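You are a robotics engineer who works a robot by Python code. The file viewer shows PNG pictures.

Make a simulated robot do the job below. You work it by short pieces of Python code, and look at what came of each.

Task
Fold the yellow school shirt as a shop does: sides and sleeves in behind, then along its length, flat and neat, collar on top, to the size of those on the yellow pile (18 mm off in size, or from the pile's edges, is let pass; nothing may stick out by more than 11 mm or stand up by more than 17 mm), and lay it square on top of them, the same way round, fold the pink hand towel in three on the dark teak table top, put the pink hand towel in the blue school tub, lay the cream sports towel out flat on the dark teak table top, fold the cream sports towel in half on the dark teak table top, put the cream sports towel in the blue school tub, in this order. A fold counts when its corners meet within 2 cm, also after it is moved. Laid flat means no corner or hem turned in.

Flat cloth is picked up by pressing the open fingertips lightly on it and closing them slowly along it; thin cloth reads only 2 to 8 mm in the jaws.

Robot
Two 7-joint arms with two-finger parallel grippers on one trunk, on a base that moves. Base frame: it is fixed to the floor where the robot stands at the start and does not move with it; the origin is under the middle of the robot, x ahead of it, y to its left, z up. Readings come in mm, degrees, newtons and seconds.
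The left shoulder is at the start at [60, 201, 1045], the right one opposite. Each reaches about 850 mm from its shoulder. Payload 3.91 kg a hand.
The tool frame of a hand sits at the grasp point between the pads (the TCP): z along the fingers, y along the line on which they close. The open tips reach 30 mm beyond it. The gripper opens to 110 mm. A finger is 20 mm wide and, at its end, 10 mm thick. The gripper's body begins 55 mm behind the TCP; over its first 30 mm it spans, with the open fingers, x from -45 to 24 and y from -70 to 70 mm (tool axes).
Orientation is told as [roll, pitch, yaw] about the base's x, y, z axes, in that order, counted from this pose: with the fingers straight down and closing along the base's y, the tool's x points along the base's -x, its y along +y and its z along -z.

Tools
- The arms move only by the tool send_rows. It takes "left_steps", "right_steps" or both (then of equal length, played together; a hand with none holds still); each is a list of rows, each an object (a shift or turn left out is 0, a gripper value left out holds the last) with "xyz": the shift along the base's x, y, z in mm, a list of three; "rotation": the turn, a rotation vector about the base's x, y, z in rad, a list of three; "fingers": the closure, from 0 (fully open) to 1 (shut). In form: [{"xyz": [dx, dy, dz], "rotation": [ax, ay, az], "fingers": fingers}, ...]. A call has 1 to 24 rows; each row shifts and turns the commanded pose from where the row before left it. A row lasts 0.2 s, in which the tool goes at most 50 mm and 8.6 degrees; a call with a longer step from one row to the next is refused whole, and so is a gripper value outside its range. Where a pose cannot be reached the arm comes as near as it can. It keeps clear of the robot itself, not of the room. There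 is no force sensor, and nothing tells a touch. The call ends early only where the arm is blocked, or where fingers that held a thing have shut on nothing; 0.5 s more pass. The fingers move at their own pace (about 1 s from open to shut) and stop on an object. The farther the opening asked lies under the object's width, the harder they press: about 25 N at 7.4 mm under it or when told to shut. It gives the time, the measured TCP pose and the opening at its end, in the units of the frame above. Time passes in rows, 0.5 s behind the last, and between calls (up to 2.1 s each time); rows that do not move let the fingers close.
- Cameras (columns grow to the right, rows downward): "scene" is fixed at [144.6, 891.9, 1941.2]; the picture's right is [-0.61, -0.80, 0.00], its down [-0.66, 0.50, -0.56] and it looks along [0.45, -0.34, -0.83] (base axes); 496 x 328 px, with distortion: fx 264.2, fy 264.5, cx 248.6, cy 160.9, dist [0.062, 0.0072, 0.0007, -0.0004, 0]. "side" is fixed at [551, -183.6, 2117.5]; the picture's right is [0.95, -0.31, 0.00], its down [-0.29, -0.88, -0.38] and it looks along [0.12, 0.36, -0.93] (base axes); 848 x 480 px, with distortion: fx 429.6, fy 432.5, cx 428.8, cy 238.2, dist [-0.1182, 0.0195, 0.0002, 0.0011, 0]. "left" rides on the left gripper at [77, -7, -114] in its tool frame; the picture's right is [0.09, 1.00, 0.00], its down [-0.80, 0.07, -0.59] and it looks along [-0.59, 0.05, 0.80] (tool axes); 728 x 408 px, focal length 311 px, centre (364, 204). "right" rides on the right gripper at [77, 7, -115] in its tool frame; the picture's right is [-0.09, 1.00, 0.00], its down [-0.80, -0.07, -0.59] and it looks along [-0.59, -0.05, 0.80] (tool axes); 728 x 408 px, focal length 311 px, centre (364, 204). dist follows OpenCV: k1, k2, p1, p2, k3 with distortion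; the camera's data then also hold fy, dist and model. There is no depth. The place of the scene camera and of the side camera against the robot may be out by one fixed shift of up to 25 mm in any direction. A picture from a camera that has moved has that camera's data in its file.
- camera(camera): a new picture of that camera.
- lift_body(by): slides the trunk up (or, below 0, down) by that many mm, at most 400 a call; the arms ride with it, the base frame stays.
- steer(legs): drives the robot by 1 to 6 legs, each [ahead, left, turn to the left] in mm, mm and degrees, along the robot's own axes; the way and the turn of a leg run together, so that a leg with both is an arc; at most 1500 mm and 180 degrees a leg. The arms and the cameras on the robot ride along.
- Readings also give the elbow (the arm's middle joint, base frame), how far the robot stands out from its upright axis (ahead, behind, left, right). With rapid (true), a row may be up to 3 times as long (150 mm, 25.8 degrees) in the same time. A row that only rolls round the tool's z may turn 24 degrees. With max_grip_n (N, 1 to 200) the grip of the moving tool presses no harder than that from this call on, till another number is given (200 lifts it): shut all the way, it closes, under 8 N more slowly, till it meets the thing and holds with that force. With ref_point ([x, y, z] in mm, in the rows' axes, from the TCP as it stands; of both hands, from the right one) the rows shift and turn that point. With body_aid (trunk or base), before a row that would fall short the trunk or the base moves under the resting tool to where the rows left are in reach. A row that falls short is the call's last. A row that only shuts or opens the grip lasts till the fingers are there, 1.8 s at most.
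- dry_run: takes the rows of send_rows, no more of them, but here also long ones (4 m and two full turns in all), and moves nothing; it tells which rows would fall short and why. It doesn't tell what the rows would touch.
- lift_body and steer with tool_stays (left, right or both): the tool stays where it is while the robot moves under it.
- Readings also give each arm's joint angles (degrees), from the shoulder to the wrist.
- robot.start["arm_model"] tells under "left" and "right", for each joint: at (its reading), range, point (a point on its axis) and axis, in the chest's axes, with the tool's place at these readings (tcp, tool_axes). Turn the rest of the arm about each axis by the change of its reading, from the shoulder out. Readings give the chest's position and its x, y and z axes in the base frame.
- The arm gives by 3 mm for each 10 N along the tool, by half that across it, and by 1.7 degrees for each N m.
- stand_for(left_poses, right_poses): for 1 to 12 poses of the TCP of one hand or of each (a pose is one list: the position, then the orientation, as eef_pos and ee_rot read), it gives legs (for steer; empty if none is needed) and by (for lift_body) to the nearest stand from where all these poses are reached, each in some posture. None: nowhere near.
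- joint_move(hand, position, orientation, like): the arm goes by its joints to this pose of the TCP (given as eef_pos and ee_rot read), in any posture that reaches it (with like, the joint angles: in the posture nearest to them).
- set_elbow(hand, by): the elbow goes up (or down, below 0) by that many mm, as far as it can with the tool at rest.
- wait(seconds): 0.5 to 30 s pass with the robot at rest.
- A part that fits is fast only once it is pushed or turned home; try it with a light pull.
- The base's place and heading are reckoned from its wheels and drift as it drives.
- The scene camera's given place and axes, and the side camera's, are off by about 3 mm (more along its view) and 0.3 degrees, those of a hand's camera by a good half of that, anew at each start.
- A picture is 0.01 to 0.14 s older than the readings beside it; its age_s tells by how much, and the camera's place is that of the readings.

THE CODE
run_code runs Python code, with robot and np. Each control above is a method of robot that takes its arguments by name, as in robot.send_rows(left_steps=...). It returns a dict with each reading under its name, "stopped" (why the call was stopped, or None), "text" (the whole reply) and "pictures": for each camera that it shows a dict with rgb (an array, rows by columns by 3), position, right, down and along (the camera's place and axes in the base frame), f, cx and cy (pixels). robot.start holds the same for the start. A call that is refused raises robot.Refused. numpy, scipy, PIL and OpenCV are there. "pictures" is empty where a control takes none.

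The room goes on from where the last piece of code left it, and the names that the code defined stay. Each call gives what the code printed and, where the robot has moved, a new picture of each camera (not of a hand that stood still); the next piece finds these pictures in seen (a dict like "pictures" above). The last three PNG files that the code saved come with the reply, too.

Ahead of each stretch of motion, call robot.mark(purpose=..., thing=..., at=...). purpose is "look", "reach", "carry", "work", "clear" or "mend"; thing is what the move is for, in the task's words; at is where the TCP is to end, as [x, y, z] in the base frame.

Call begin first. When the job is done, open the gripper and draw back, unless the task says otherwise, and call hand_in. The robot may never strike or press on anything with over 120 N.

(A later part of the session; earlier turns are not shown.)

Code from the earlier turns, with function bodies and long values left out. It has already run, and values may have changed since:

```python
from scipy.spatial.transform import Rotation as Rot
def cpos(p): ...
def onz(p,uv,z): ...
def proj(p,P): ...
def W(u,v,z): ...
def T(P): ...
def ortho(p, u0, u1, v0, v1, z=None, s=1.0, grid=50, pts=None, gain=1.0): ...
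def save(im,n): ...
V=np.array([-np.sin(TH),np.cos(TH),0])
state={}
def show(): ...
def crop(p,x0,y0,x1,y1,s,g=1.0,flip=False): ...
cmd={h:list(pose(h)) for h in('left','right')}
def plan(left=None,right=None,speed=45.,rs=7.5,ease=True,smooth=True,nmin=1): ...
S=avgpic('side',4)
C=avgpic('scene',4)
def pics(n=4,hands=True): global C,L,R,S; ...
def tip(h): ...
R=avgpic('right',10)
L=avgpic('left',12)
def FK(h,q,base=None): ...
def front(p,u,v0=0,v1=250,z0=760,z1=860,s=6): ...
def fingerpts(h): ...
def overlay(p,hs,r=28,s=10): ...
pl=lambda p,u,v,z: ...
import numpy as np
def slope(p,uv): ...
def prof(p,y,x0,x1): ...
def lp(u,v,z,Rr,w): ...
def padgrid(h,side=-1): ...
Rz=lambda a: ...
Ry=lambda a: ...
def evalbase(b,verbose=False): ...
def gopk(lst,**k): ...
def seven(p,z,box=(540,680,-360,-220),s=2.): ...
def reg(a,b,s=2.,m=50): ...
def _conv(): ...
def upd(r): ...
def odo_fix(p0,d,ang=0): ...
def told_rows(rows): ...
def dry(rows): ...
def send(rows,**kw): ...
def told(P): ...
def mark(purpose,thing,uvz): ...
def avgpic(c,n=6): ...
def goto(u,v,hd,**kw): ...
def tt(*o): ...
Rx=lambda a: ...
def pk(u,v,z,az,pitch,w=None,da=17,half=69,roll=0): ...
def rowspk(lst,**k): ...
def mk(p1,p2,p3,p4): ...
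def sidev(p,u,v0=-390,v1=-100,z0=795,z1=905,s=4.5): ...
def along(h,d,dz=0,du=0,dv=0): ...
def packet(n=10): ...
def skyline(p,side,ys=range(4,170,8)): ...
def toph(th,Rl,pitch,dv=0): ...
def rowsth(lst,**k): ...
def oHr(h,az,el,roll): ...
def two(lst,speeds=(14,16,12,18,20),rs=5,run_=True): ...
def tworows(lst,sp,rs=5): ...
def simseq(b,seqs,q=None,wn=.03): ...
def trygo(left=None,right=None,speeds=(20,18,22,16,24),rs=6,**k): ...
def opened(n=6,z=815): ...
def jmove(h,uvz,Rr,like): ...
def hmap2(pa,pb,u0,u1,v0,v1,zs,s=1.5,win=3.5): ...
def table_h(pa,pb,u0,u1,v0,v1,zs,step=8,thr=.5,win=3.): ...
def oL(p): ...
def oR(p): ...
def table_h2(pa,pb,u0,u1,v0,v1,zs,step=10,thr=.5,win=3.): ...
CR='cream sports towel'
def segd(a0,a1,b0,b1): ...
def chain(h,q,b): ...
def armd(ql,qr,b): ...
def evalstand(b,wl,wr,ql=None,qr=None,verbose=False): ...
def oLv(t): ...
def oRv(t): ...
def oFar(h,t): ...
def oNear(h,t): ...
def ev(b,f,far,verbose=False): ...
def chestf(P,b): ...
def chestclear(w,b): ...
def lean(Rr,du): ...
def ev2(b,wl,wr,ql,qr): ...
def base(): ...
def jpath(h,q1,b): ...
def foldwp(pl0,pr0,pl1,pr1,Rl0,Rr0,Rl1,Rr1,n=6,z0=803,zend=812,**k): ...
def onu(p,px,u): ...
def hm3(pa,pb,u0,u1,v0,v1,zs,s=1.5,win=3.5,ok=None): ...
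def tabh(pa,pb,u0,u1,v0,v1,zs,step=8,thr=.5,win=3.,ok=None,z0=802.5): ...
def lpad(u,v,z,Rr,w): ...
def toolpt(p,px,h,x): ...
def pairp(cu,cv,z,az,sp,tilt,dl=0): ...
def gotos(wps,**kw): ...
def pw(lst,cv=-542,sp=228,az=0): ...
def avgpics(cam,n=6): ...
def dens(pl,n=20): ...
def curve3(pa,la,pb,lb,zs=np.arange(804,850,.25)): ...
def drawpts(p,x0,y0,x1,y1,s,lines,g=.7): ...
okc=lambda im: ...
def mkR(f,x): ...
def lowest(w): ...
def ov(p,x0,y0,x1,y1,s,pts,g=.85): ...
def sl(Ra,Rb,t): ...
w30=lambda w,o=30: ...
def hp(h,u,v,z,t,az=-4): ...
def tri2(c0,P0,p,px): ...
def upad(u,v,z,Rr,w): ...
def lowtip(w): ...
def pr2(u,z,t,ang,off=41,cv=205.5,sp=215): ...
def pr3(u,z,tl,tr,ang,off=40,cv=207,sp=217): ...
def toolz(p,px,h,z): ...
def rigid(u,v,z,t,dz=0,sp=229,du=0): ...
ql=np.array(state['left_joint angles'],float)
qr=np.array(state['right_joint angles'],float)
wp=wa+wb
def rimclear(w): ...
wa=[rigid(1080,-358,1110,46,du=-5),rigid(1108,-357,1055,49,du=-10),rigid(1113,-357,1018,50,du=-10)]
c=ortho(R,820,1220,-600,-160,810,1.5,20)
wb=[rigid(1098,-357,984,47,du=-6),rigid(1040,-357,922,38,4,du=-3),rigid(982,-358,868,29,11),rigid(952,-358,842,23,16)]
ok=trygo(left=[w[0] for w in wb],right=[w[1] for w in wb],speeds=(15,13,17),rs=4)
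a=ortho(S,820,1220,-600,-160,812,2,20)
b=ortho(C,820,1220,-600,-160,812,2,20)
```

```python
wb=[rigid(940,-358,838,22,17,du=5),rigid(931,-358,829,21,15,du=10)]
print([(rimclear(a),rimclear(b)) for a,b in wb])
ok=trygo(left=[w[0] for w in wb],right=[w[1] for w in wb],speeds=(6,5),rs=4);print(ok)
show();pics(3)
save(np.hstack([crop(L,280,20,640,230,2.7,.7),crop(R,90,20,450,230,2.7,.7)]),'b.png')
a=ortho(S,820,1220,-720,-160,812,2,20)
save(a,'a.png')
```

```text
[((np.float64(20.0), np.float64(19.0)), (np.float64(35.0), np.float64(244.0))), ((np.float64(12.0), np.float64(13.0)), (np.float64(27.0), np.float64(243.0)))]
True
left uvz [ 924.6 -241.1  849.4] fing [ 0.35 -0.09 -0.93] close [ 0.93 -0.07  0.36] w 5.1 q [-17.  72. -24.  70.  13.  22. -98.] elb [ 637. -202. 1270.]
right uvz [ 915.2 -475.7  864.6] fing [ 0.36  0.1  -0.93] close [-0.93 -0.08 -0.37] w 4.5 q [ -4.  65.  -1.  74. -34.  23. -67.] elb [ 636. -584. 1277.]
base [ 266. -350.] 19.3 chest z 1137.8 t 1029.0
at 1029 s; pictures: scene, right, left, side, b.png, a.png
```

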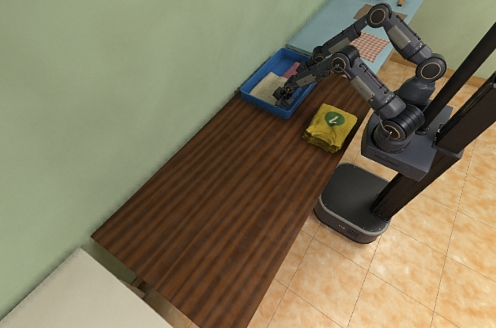

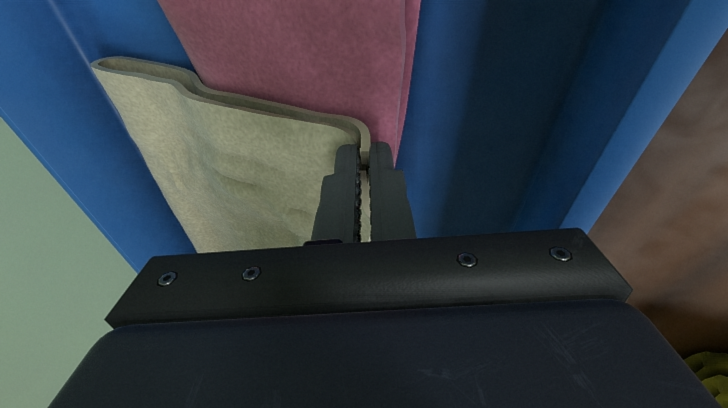

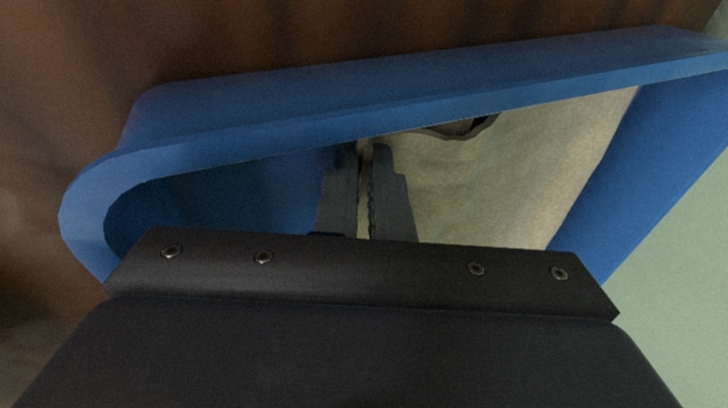

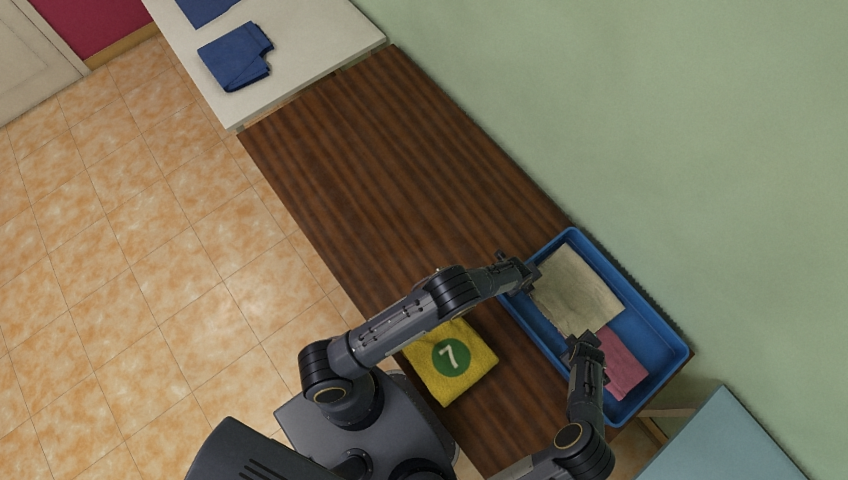

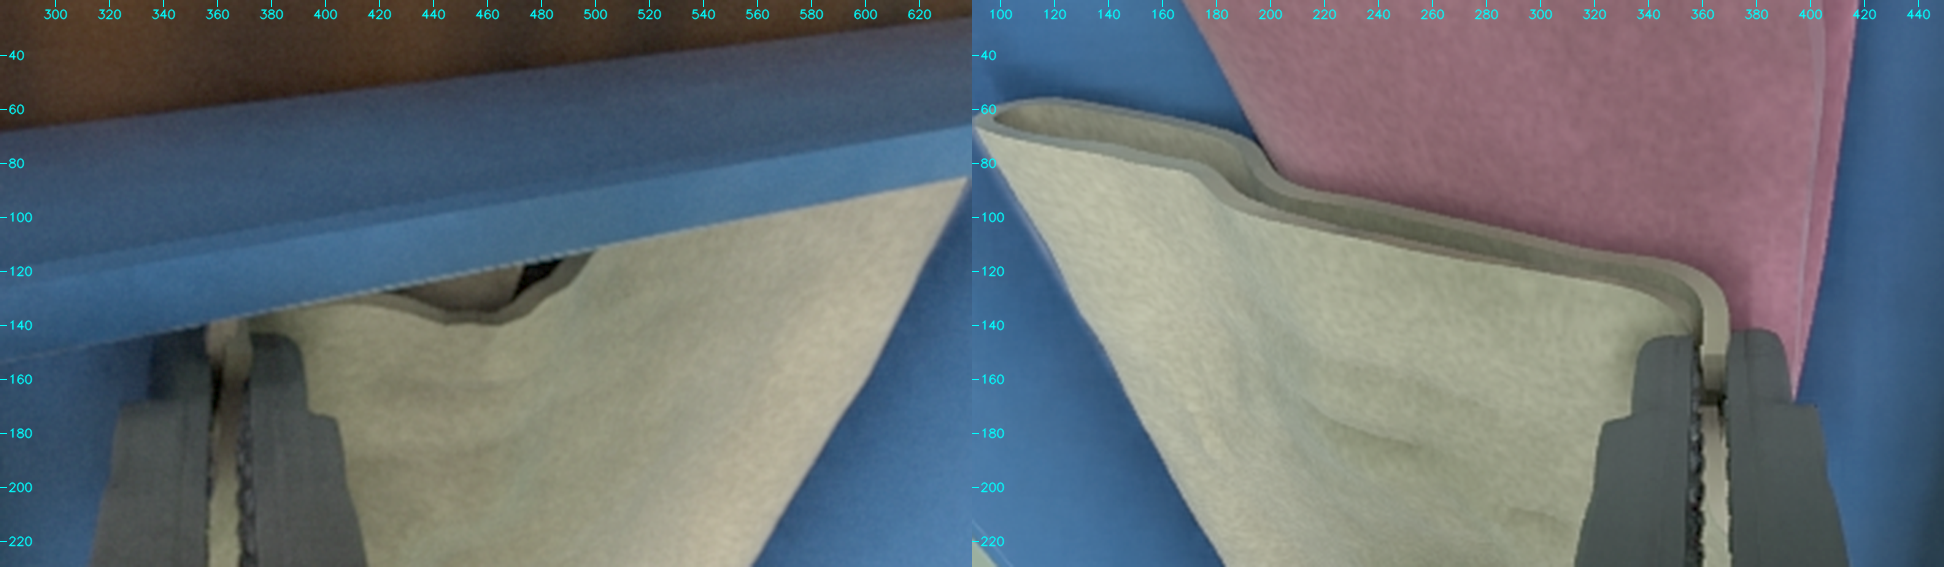

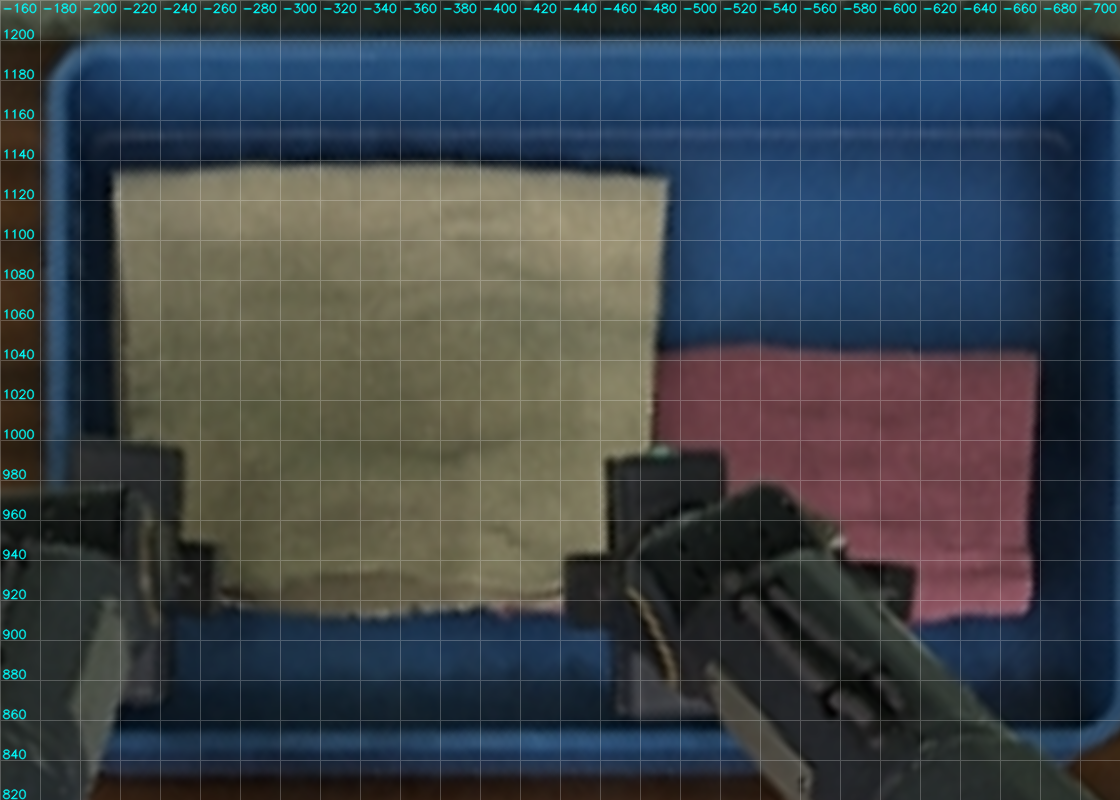

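```python
Rl=cmd['left'][1].copy();Rr=cmd['right'][1].copy()
tl=tip('left');tr=tip('right');print(tl,tr)
wl=[upad(tl[0]+3,tl[1],tl[2]+2,Rl,20),upad(tl[0]+5,tl[1],tl[2]+8,Rl,36),upad(tl[0]+4,tl[1],tl[2]+24,Rl,44)]
wr=[upad(tr[0]+3,tr[1],tr[2]+2,Rr,20),upad(tr[0]+5,tr[1],tr[2]+8,Rr,36),upad(tr[0]+4,tr[1],tr[2]+24,Rr,44)]
print([(rimclear(a),rimclear(b)) for a,b in zip(wl,wr)],[lowtip(w)[0] for w in wl+wr])
mark('clear',CR,(905,-358,875))
ok=trygo(left=wl,right=wr,speeds=(5,6),rs=4);print(ok)
show();pics(4)
save(np.hstack([crop(L,310,50,520,230,4.4,.6),crop(R,230,50,440,230,4.4,.7)]),'b.png')
```

```text
[ 936.   -243.5   821.51] [ 926.01 -472.51  836.5 ]
[((np.float64(10.0), np.float64(12.0)), (np.float64(25.0), np.float64(243.0))), ((np.float64(13.0), np.float64(14.0)), (np.float64(30.0), np.float64(244.0))), ((np.float64(28.0), np.float64(28.0)), (np.float64(45.0), np.float64(247.0)))] [array([ 921.5, -232.1,  815.7]), array([ 908.6, -230.9,  815.9]), array([ 900.1, -230.3,  829. ]), array([ 911.5, -483.9,  830.7]), array([ 898.6, -485.1,  830.9]), array([ 890.1, -485.7,  844. ])]
True
left uvz [ 908.  -239.1  865.6] fing [ 0.35 -0.09 -0.93] close [ 0.93 -0.07  0.36] w 43.8 q [-18.  68. -24.  76.  13.  20. -98.] elb [ 627. -199. 1292.]
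right uvz [ 898.7 -477.4  881.5] fing [ 0.35  0.1  -0.93] close [-0.93 -0.08 -0.36] w 43.3 q [ -5.  61.  -2.  79. -34.  23. -65.] elb [ 624. -586. 1298.]
base [ 266. -350.] 19.3 chest z 1137.8 t 1031.1
at 1031 s; pictures: scene, right, left, side, b.png
```

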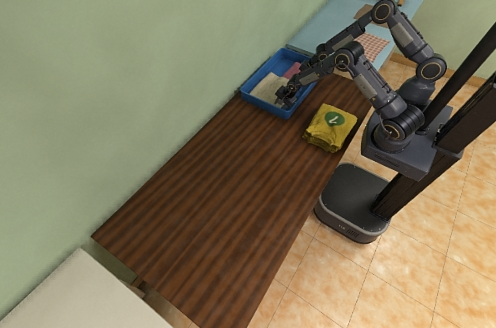

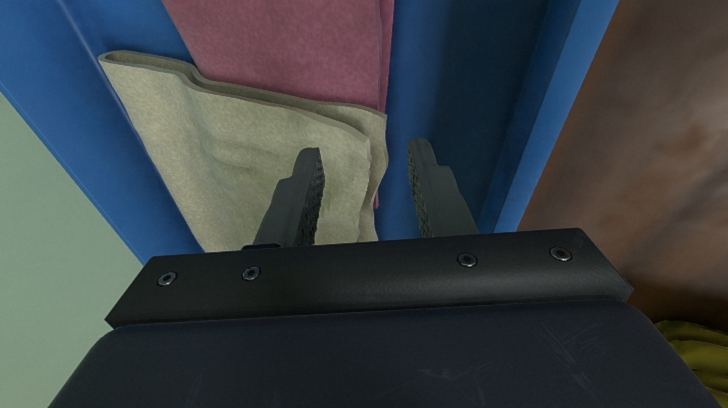

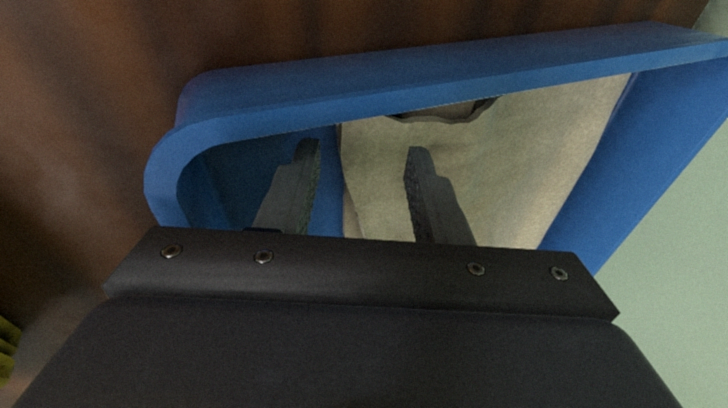

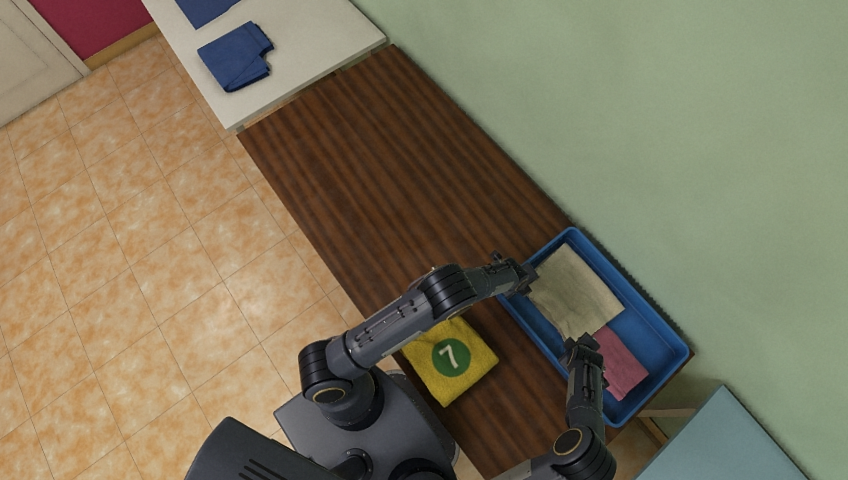

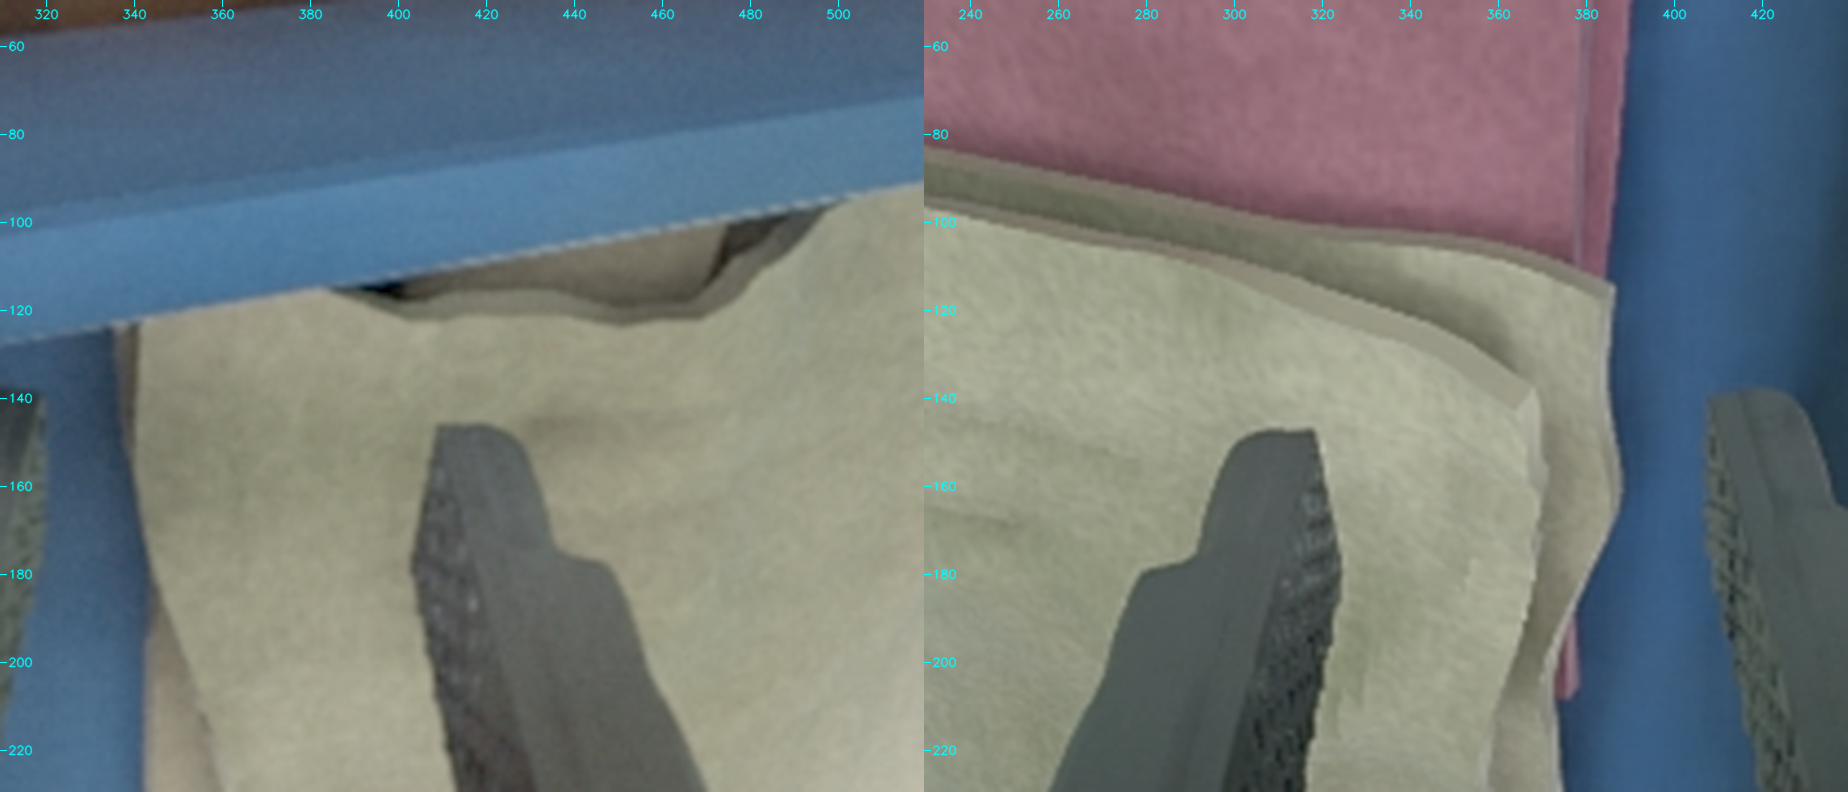

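```python
print(T(cpos(R)))
for z in(820,825,830,835): print(z,'bottom',[T(onz(R,px,z)).round(1).tolist() for px in((385,115),(387,160),(350,105),(300,100),(240,87))])
for z in(828,834,840,846): print(z,'top',[T(onz(R,px,z)).round(1).tolist() for px in((366,139),(369,160),(340,122),(290,106),(240,98))])
print('pink',[T(onz(R,px,z)).round(1).tolist() for px,z in(((379,100),821),((385,100),812))])
save(crop(R,300,80,420,200,8,.7),'a.png')
```

```text
[ 860.6  -566.26  980.  ]
820 bottom [[908.2, -483.8, 820.0], [905.7, -453.4, 820.0], [929.9, -486.5, 820.0], [963.5, -484.6, 820.0], [1007.5, -486.9, 820.0]]
825 bottom [[906.8, -486.4, 825.0], [904.3, -456.9, 825.0], [927.7, -489.0, 825.0], [960.3, -487.1, 825.0], [1002.9, -489.4, 825.0]]
830 bottom [[905.3, -488.9, 830.0], [902.9, -460.4, 830.0], [925.6, -491.5, 830.0], [957.1, -489.7, 830.0], [998.3, -491.9, 830.0]]
835 bottom [[903.8, -491.5, 835.0], [901.5, -464.0, 835.0], [923.4, -494.0, 835.0], [953.8, -492.2, 835.0], [993.7, -494.3, 835.0]]
828 top [[917.0, -470.8, 828.0], [915.0, -456.4, 828.0], [933.3, -478.9, 828.0], [966.0, -483.8, 828.0], [1002.6, -483.5, 828.0]]
834 top [[914.8, -474.6, 834.0], [912.9, -460.7, 834.0], [930.4, -482.4, 834.0], [961.9, -487.0, 834.0], [997.0, -486.7, 834.0]]
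840 top [[912.5, -478.3, 840.0], [910.7, -465.0, 840.0], [927.5, -485.8, 840.0], [957.7, -490.3, 840.0], [991.4, -490.0, 840.0]]
846 top [[910.3, -482.1, 846.0], [908.6, -469.4, 846.0], [924.7, -489.3, 846.0], [953.5, -493.5, 846.0], [985.8, -493.3, 846.0]]
pink [[911.8, -492.6, 821.0], [911.0, -489.0, 812.0]]
at 1031 s; pictures: a.png
```

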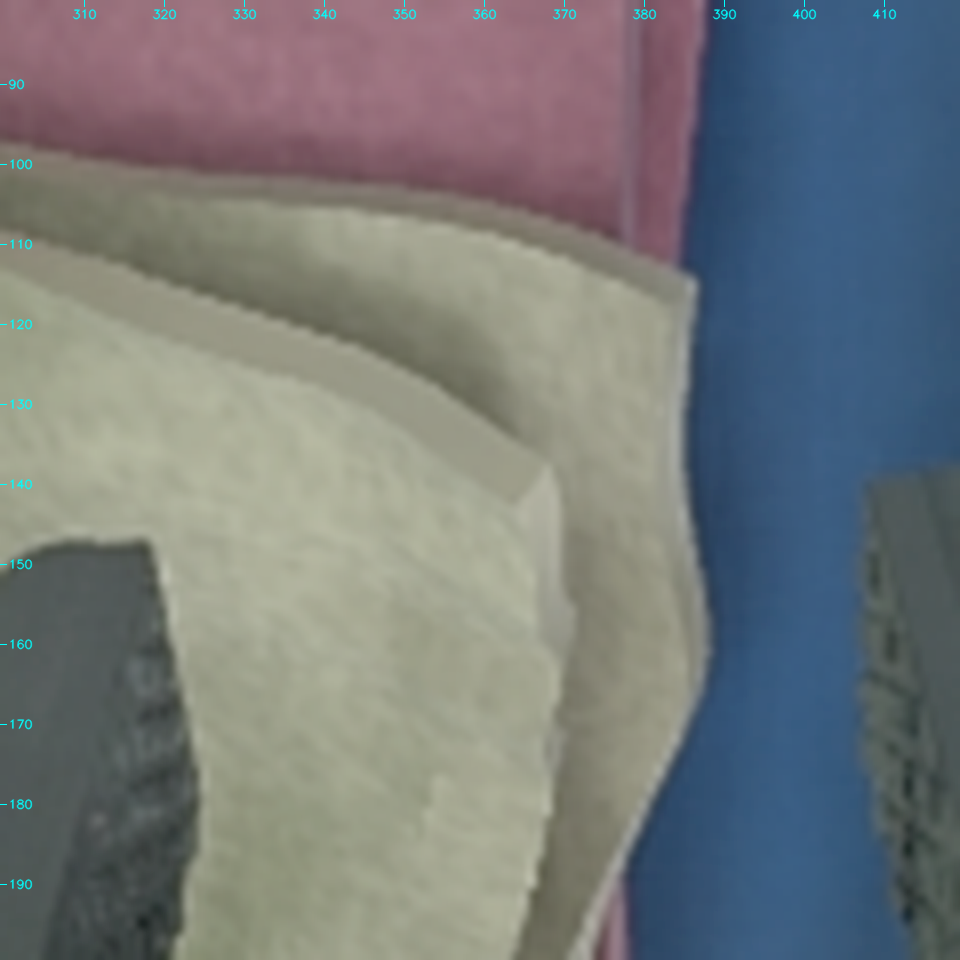

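```python
def hr(u,v,z,t): return hp('right',u,v,z,t,2)
wr=[w30(hr(914,-474,868,14),16),hr(913,-473,856,7),hr(912,-473,849,5)]
wl=[w30(hp('left',920,-243,875,20,-5),44),w30(hp('left',912,-246,940,18,-4),44),w30(hp('left',905,-248,975,16,-4),44)]
print([rimclear(w) for w in wr])
mark('work',CR,(905,-474,850))
ok=trygo(left=wl,right=wr,speeds=(16,14),rs=5);print(ok)
pics(2);a=crop(R,280,50,490,230,4.4,.7)
wr=[hr(909,-474,838,5),hr(905.5,-475,828,5),hr(905,-475,820.5,5)]
ok=ok and trygo(right=wr,speeds=(5,4),rs=5);print(ok)
send({'right':[{'fingers':1.0}]*4})
show();pics(3)
save(np.hstack([a,crop(R,280,50,490,230,4.4,.7)]),'b.png')
save(crop(L,220,0,480,200,5,.6),'a.png')
```

```text
[(np.float64(72.0), np.float64(243.0)), (np.float64(70.0), np.float64(241.0)), (np.float64(66.0), np.float64(239.0))]
True
True
left uvz [ 895.9 -248.  1003.5] fing [ 0.28 -0.01 -0.96] close [ 0.96 -0.07  0.28] w 43.8 q [-32.  56. -35.  74.  10.  42. -90.] elb [ 570. -225. 1365.]
right uvz [ 902.4 -475.2  851.4] fing [ 0.09  0.01 -1.  ] close [-1.   -0.04 -0.09] w 0.0 q [ -4.  72.   1.  60. -29.  48. -70.] elb [ 649. -568. 1245.]
base [ 266. -350.] 19.3 chest z 1137.9 t 1036.2
at 1036 s; pictures: scene, right, left, side, b.png, a.png
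```

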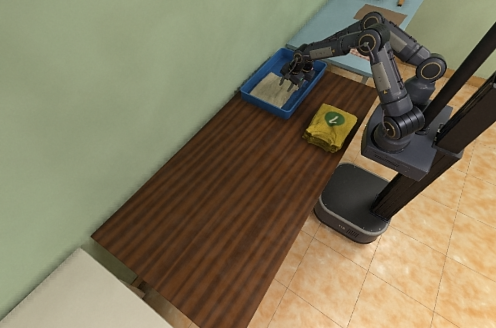

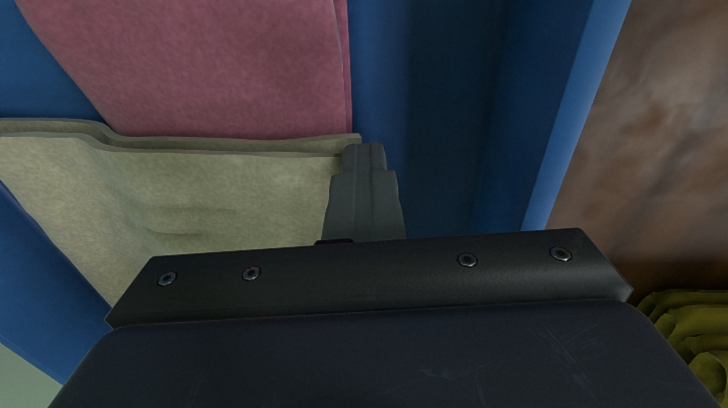

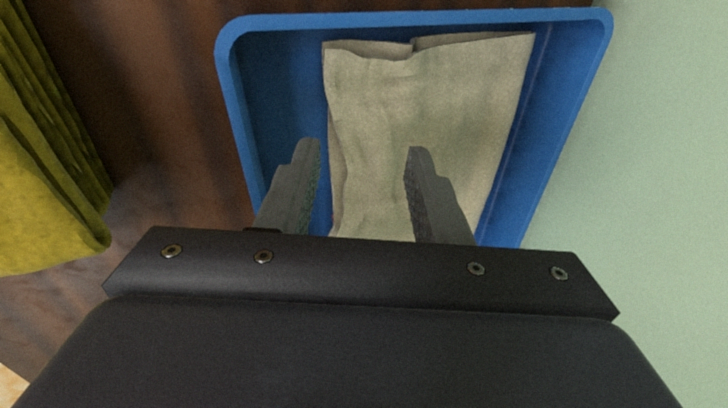

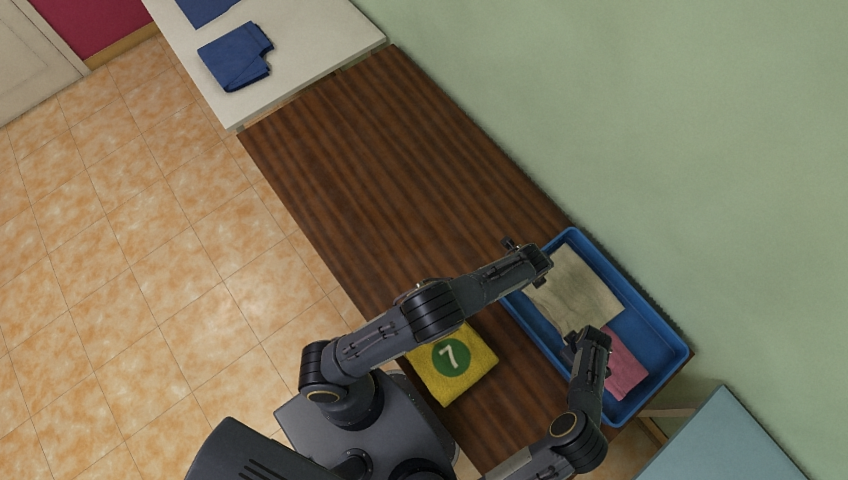

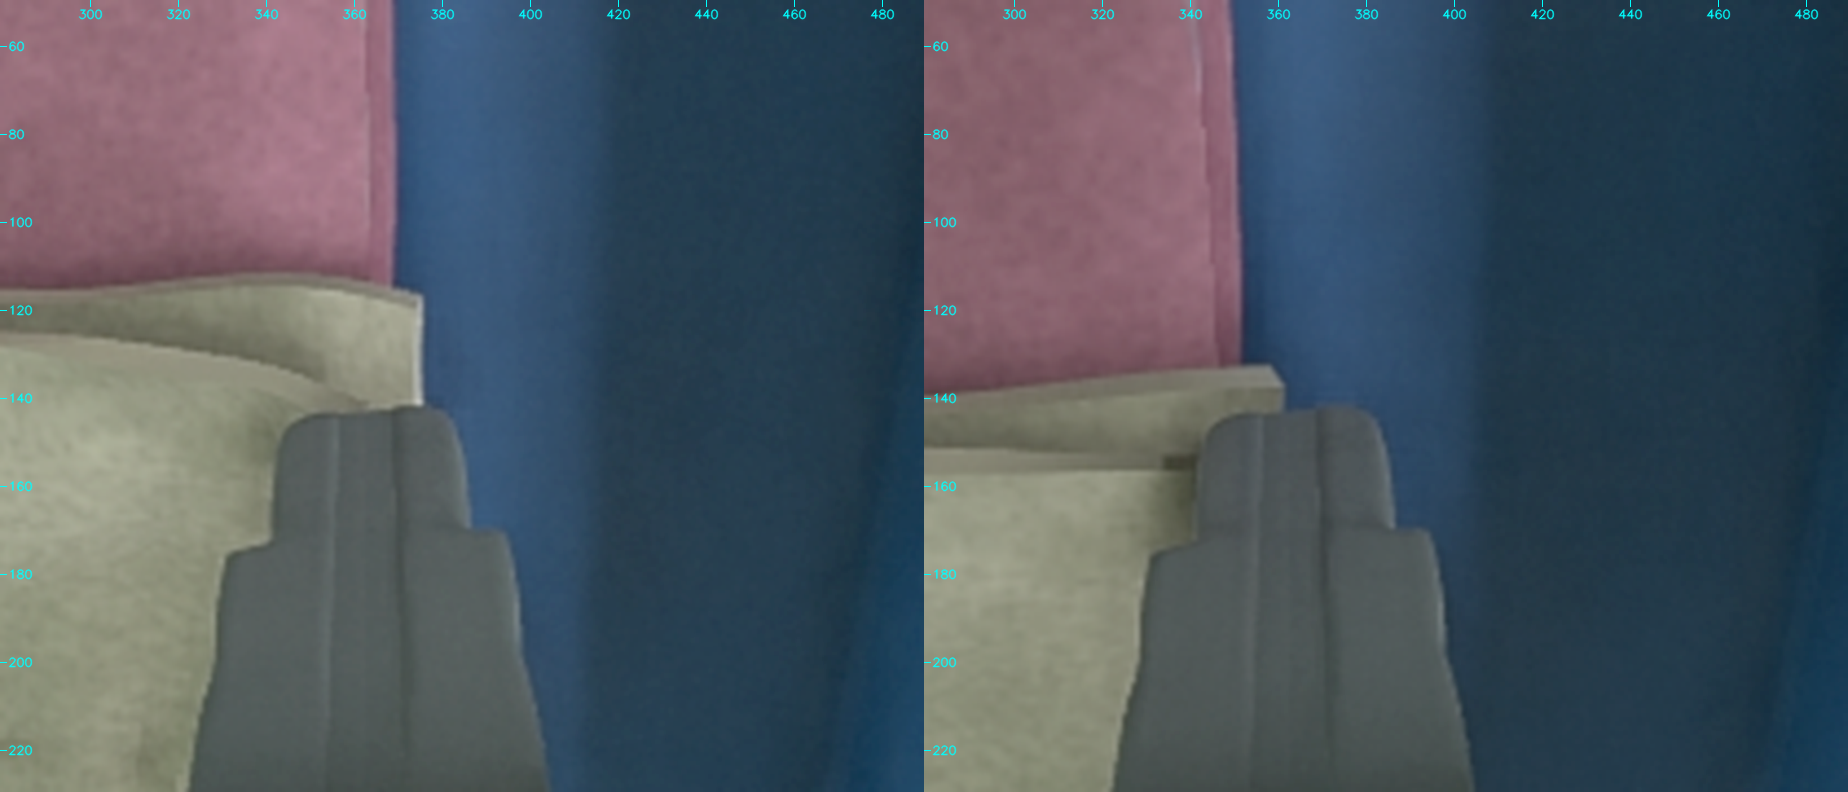

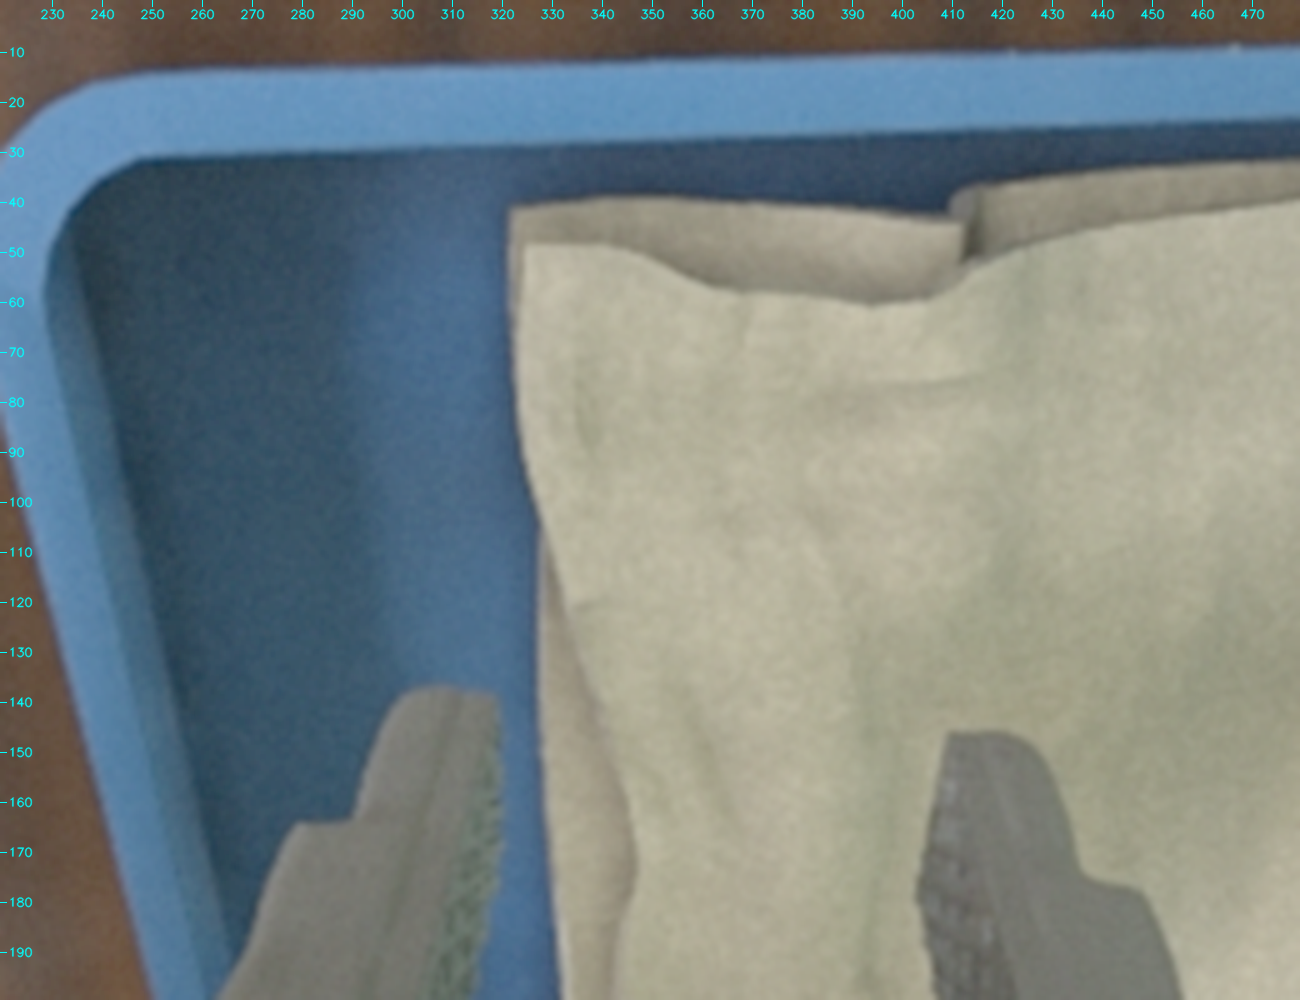

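```python
mark('clear',CR,(897,-474,905))
ok=trygo(right=[hr(905,-475,835,5),w30(hr(903,-474,860,6),14),w30(hr(902,-474,876,8),40)],speeds=(10,8),rs=5);print(ok)
show();pics(4)
save(crop(R,290,50,440,180,7,.7),'b.png')
```

```text
True
left uvz [ 895.9 -247.9 1003.5] fing [ 0.28 -0.01 -0.96] close [ 0.96 -0.07  0.28] w 43.8 q [-32.  56. -35.  74.  10.  42. -90.] elb [ 570. -225. 1365.]
right uvz [ 898.1 -473.9  906.9] fing [ 0.14  0.01 -0.99] close [-0.99 -0.04 -0.14] w 40.0 q [ -6.  64.   1.  67. -29.  48. -67.] elb [ 630. -573. 1291.]
base [ 266. -350.] 19.3 chest z 1137.9 t 1037.9
at 1038 s; pictures: scene, right, side, b.png
```

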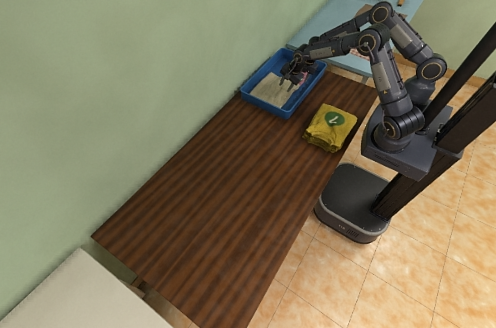

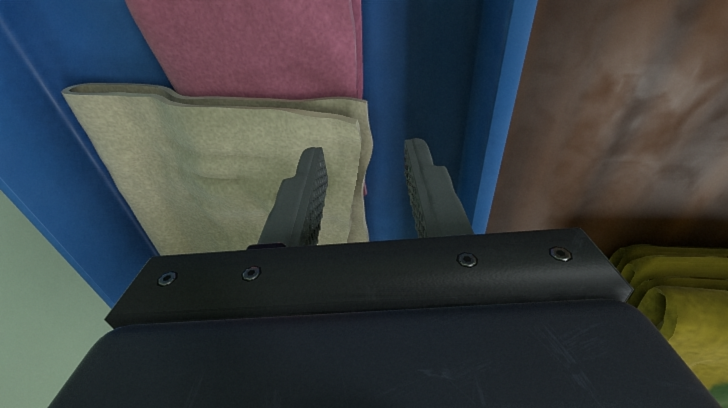

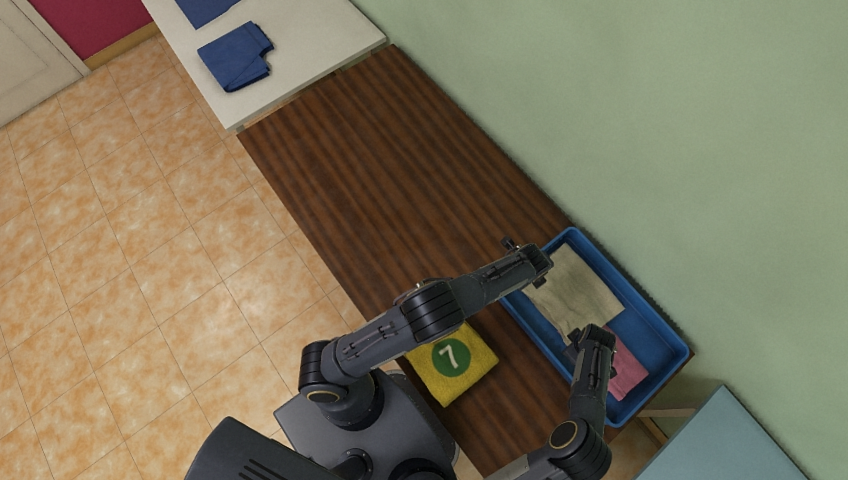

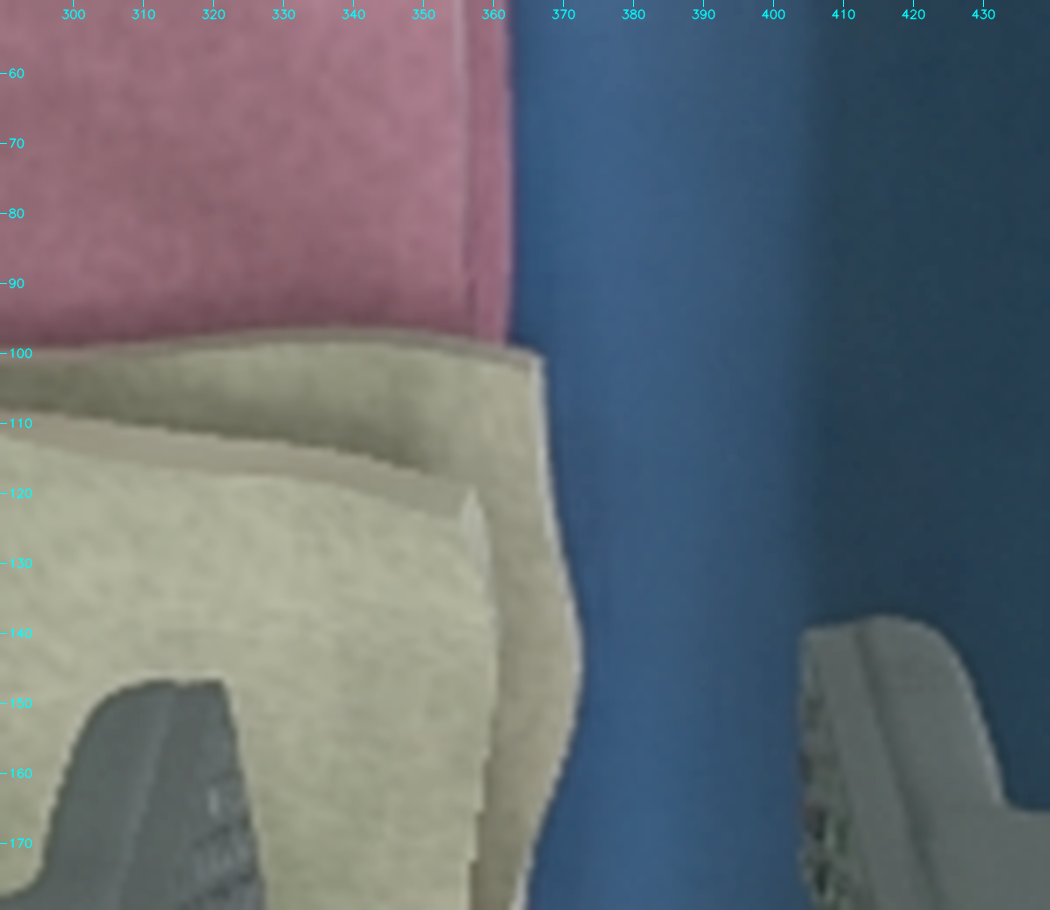

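```python
R1=dict(R)
mark('clear',CR,(872,-474,955))
ok=trygo(right=[w30(hp('right',884,-474,928,22,2),50)],speeds=(14,12),rs=5);print(ok)
show();pics(4)
p=proj(R,np.array([W(905,-489,830),W(909,-481,842)]));print(p)
x0=int(p[0,0])-45;y0=max(int(p[0,1])-25,0)
save(np.hstack([crop(R1,330,80,390,140,15,.7),crop(R,x0+10,y0,x0+70,y0+60,15,.7)]),'b.png')
a=ortho(S,820,1220,-720,-160,815,2,20)
save(a,'a.png')
```

```text
True
left uvz [ 896.  -247.9 1003.4] fing [ 0.28 -0.01 -0.96] close [ 0.96 -0.07  0.28] w 43.8 q [-32.  56. -35.  74.  10.  42. -90.] elb [ 570. -225. 1364.]
right uvz [ 872.4 -474.5  956.7] fing [ 0.37  0.02 -0.93] close [-0.93 -0.03 -0.37] w 49.1 q [-14.  51.  -7.  88. -36.  28. -56.] elb [ 583. -569. 1361.]
base [ 266. -350.] 19.3 chest z 1137.9 t 1039.6
[[384.14  74.32]
 [373.94  89.99]]
at 1040 s; pictures: scene, right, side, b.png, a.png
```

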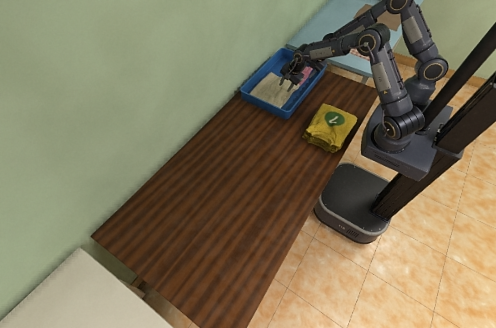

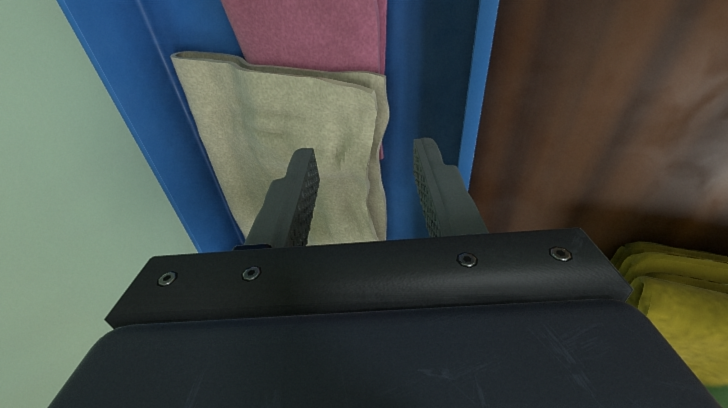

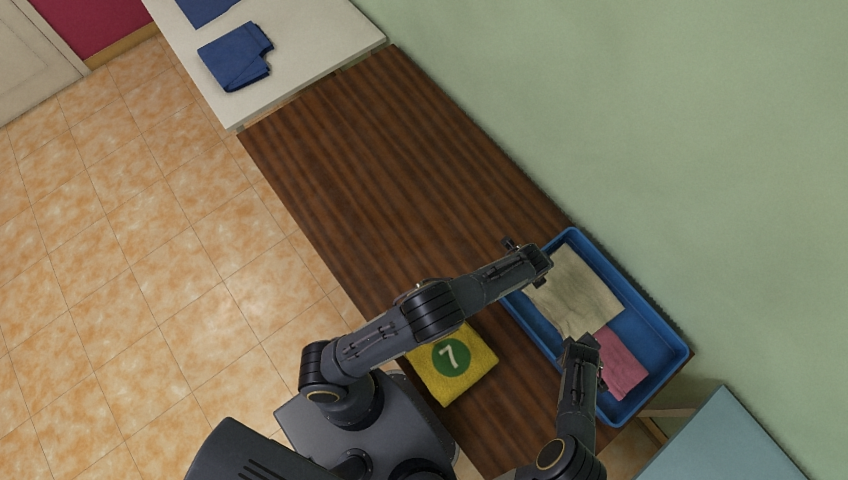

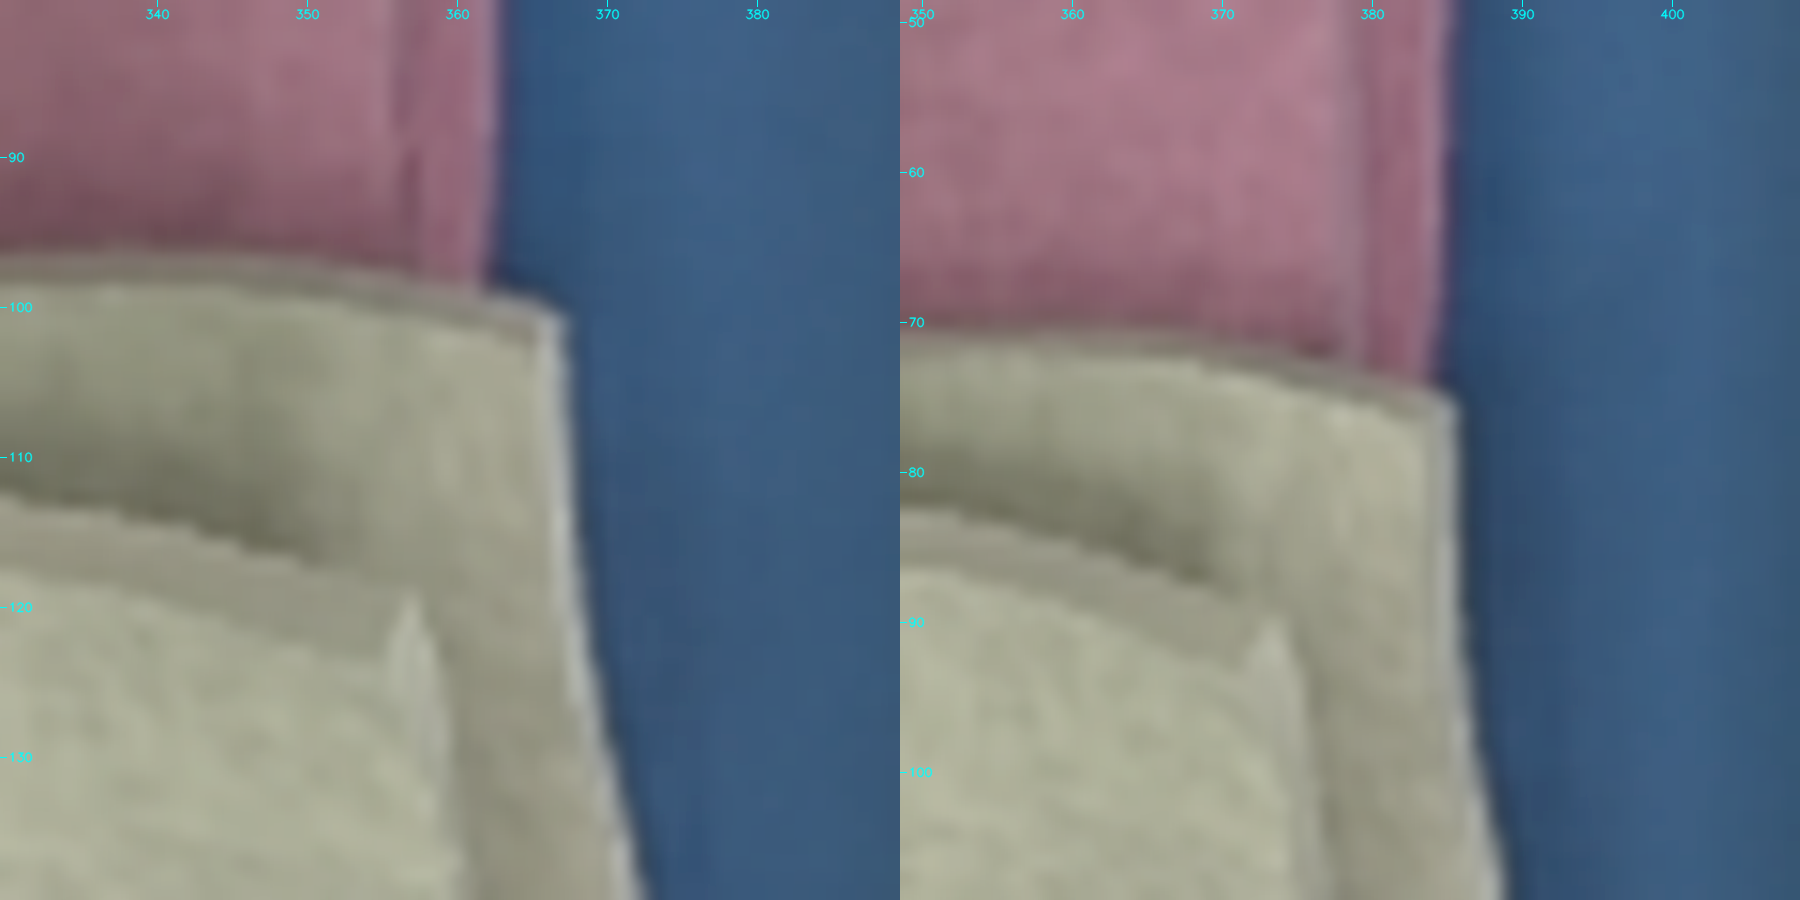

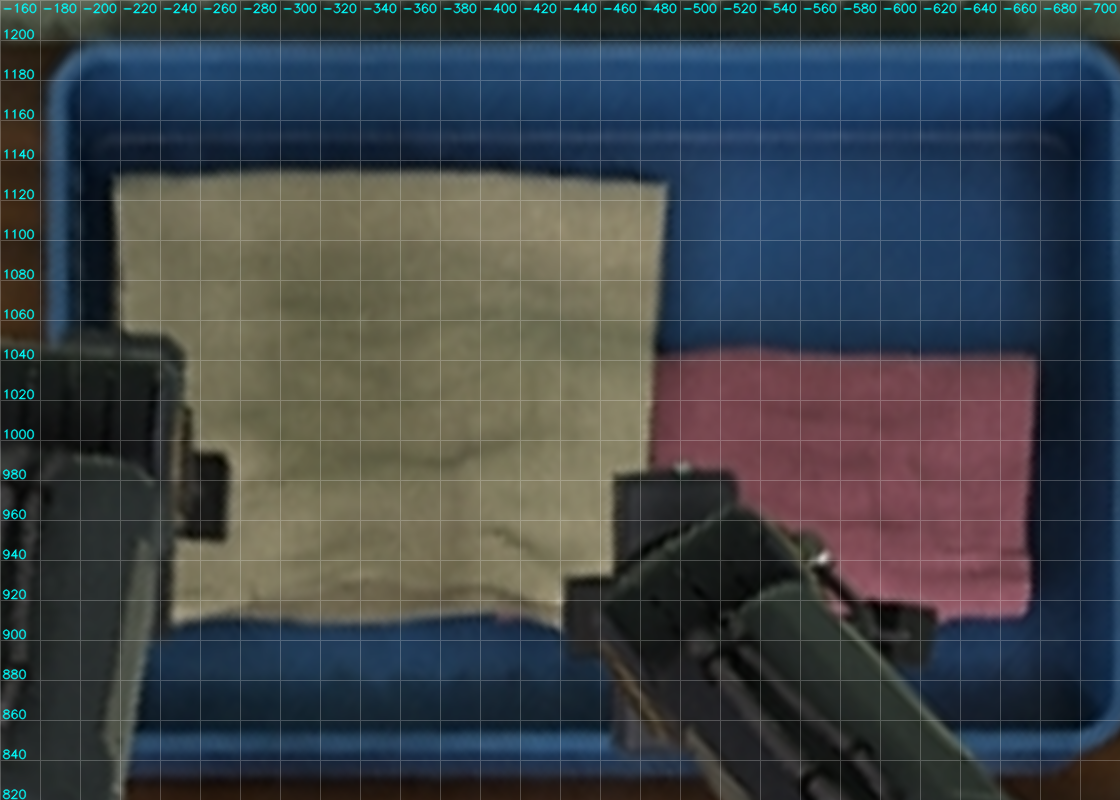

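```python
b1=tt((R1,(365.6,102.3)),(R,(383.8,77.2)));t1=tt((R1,(355.2,123.8)),(R,(371.4,93.3)))
b2=tt((R1,(367.2,100.2)),(R,(385.5,75.2)));t2=tt((R1,(357.0,118.8)),(R,(373.5,89.5)))
print(b1,t1,b2,t2)
for b,t in((b1,t1),(b2,t2)): print(t[0]-b[0],np.linalg.norm(t[0]-b[0]))
print((t1[0]+t2[0]-b1[0]-b2[0])/2,np.linalg.norm((t1[0]+t2[0]-b1[0]-b2[0])/2))
print(T(cpos(R1)),T(cpos(R)))
```

```text
(array([ 907.7, -485. ,  823.2]), [0.1, 0.1]) (array([ 912.3, -477.3,  838.9]), [0.1, 0.1]) (array([ 906.6, -486.1,  822. ]), [0.0, 0.0]) (array([ 911.4, -479.4,  836.4]), [0.0, 0.0])
[ 4.6  7.7 15.7] 18.081482240126135
[ 4.8  6.7 14.4] 16.591865476793124
[ 4.7   7.2  15.05] 17.332988778626646
[ 878.25 -552.37 1018.8 ] [ 826.41 -554.32 1059.5 ]
at 1040 s; pictures: none, as the robot has not moved
```

```python
save(np.hstack([crop(R1,180,70,400,240,4.3,.7),crop(R,220,40,440,210,4.3,.7)]),'b.png')
a=ortho(R1,880,1060,-510,-380,826,5,10,gain=1.3);b=ortho(R,880,1060,-510,-380,826,5,10,gain=1.3)
save(np.hstack([a,b]),'a.png')
```

```text
at 1040 s; pictures: b.png, a.png
```

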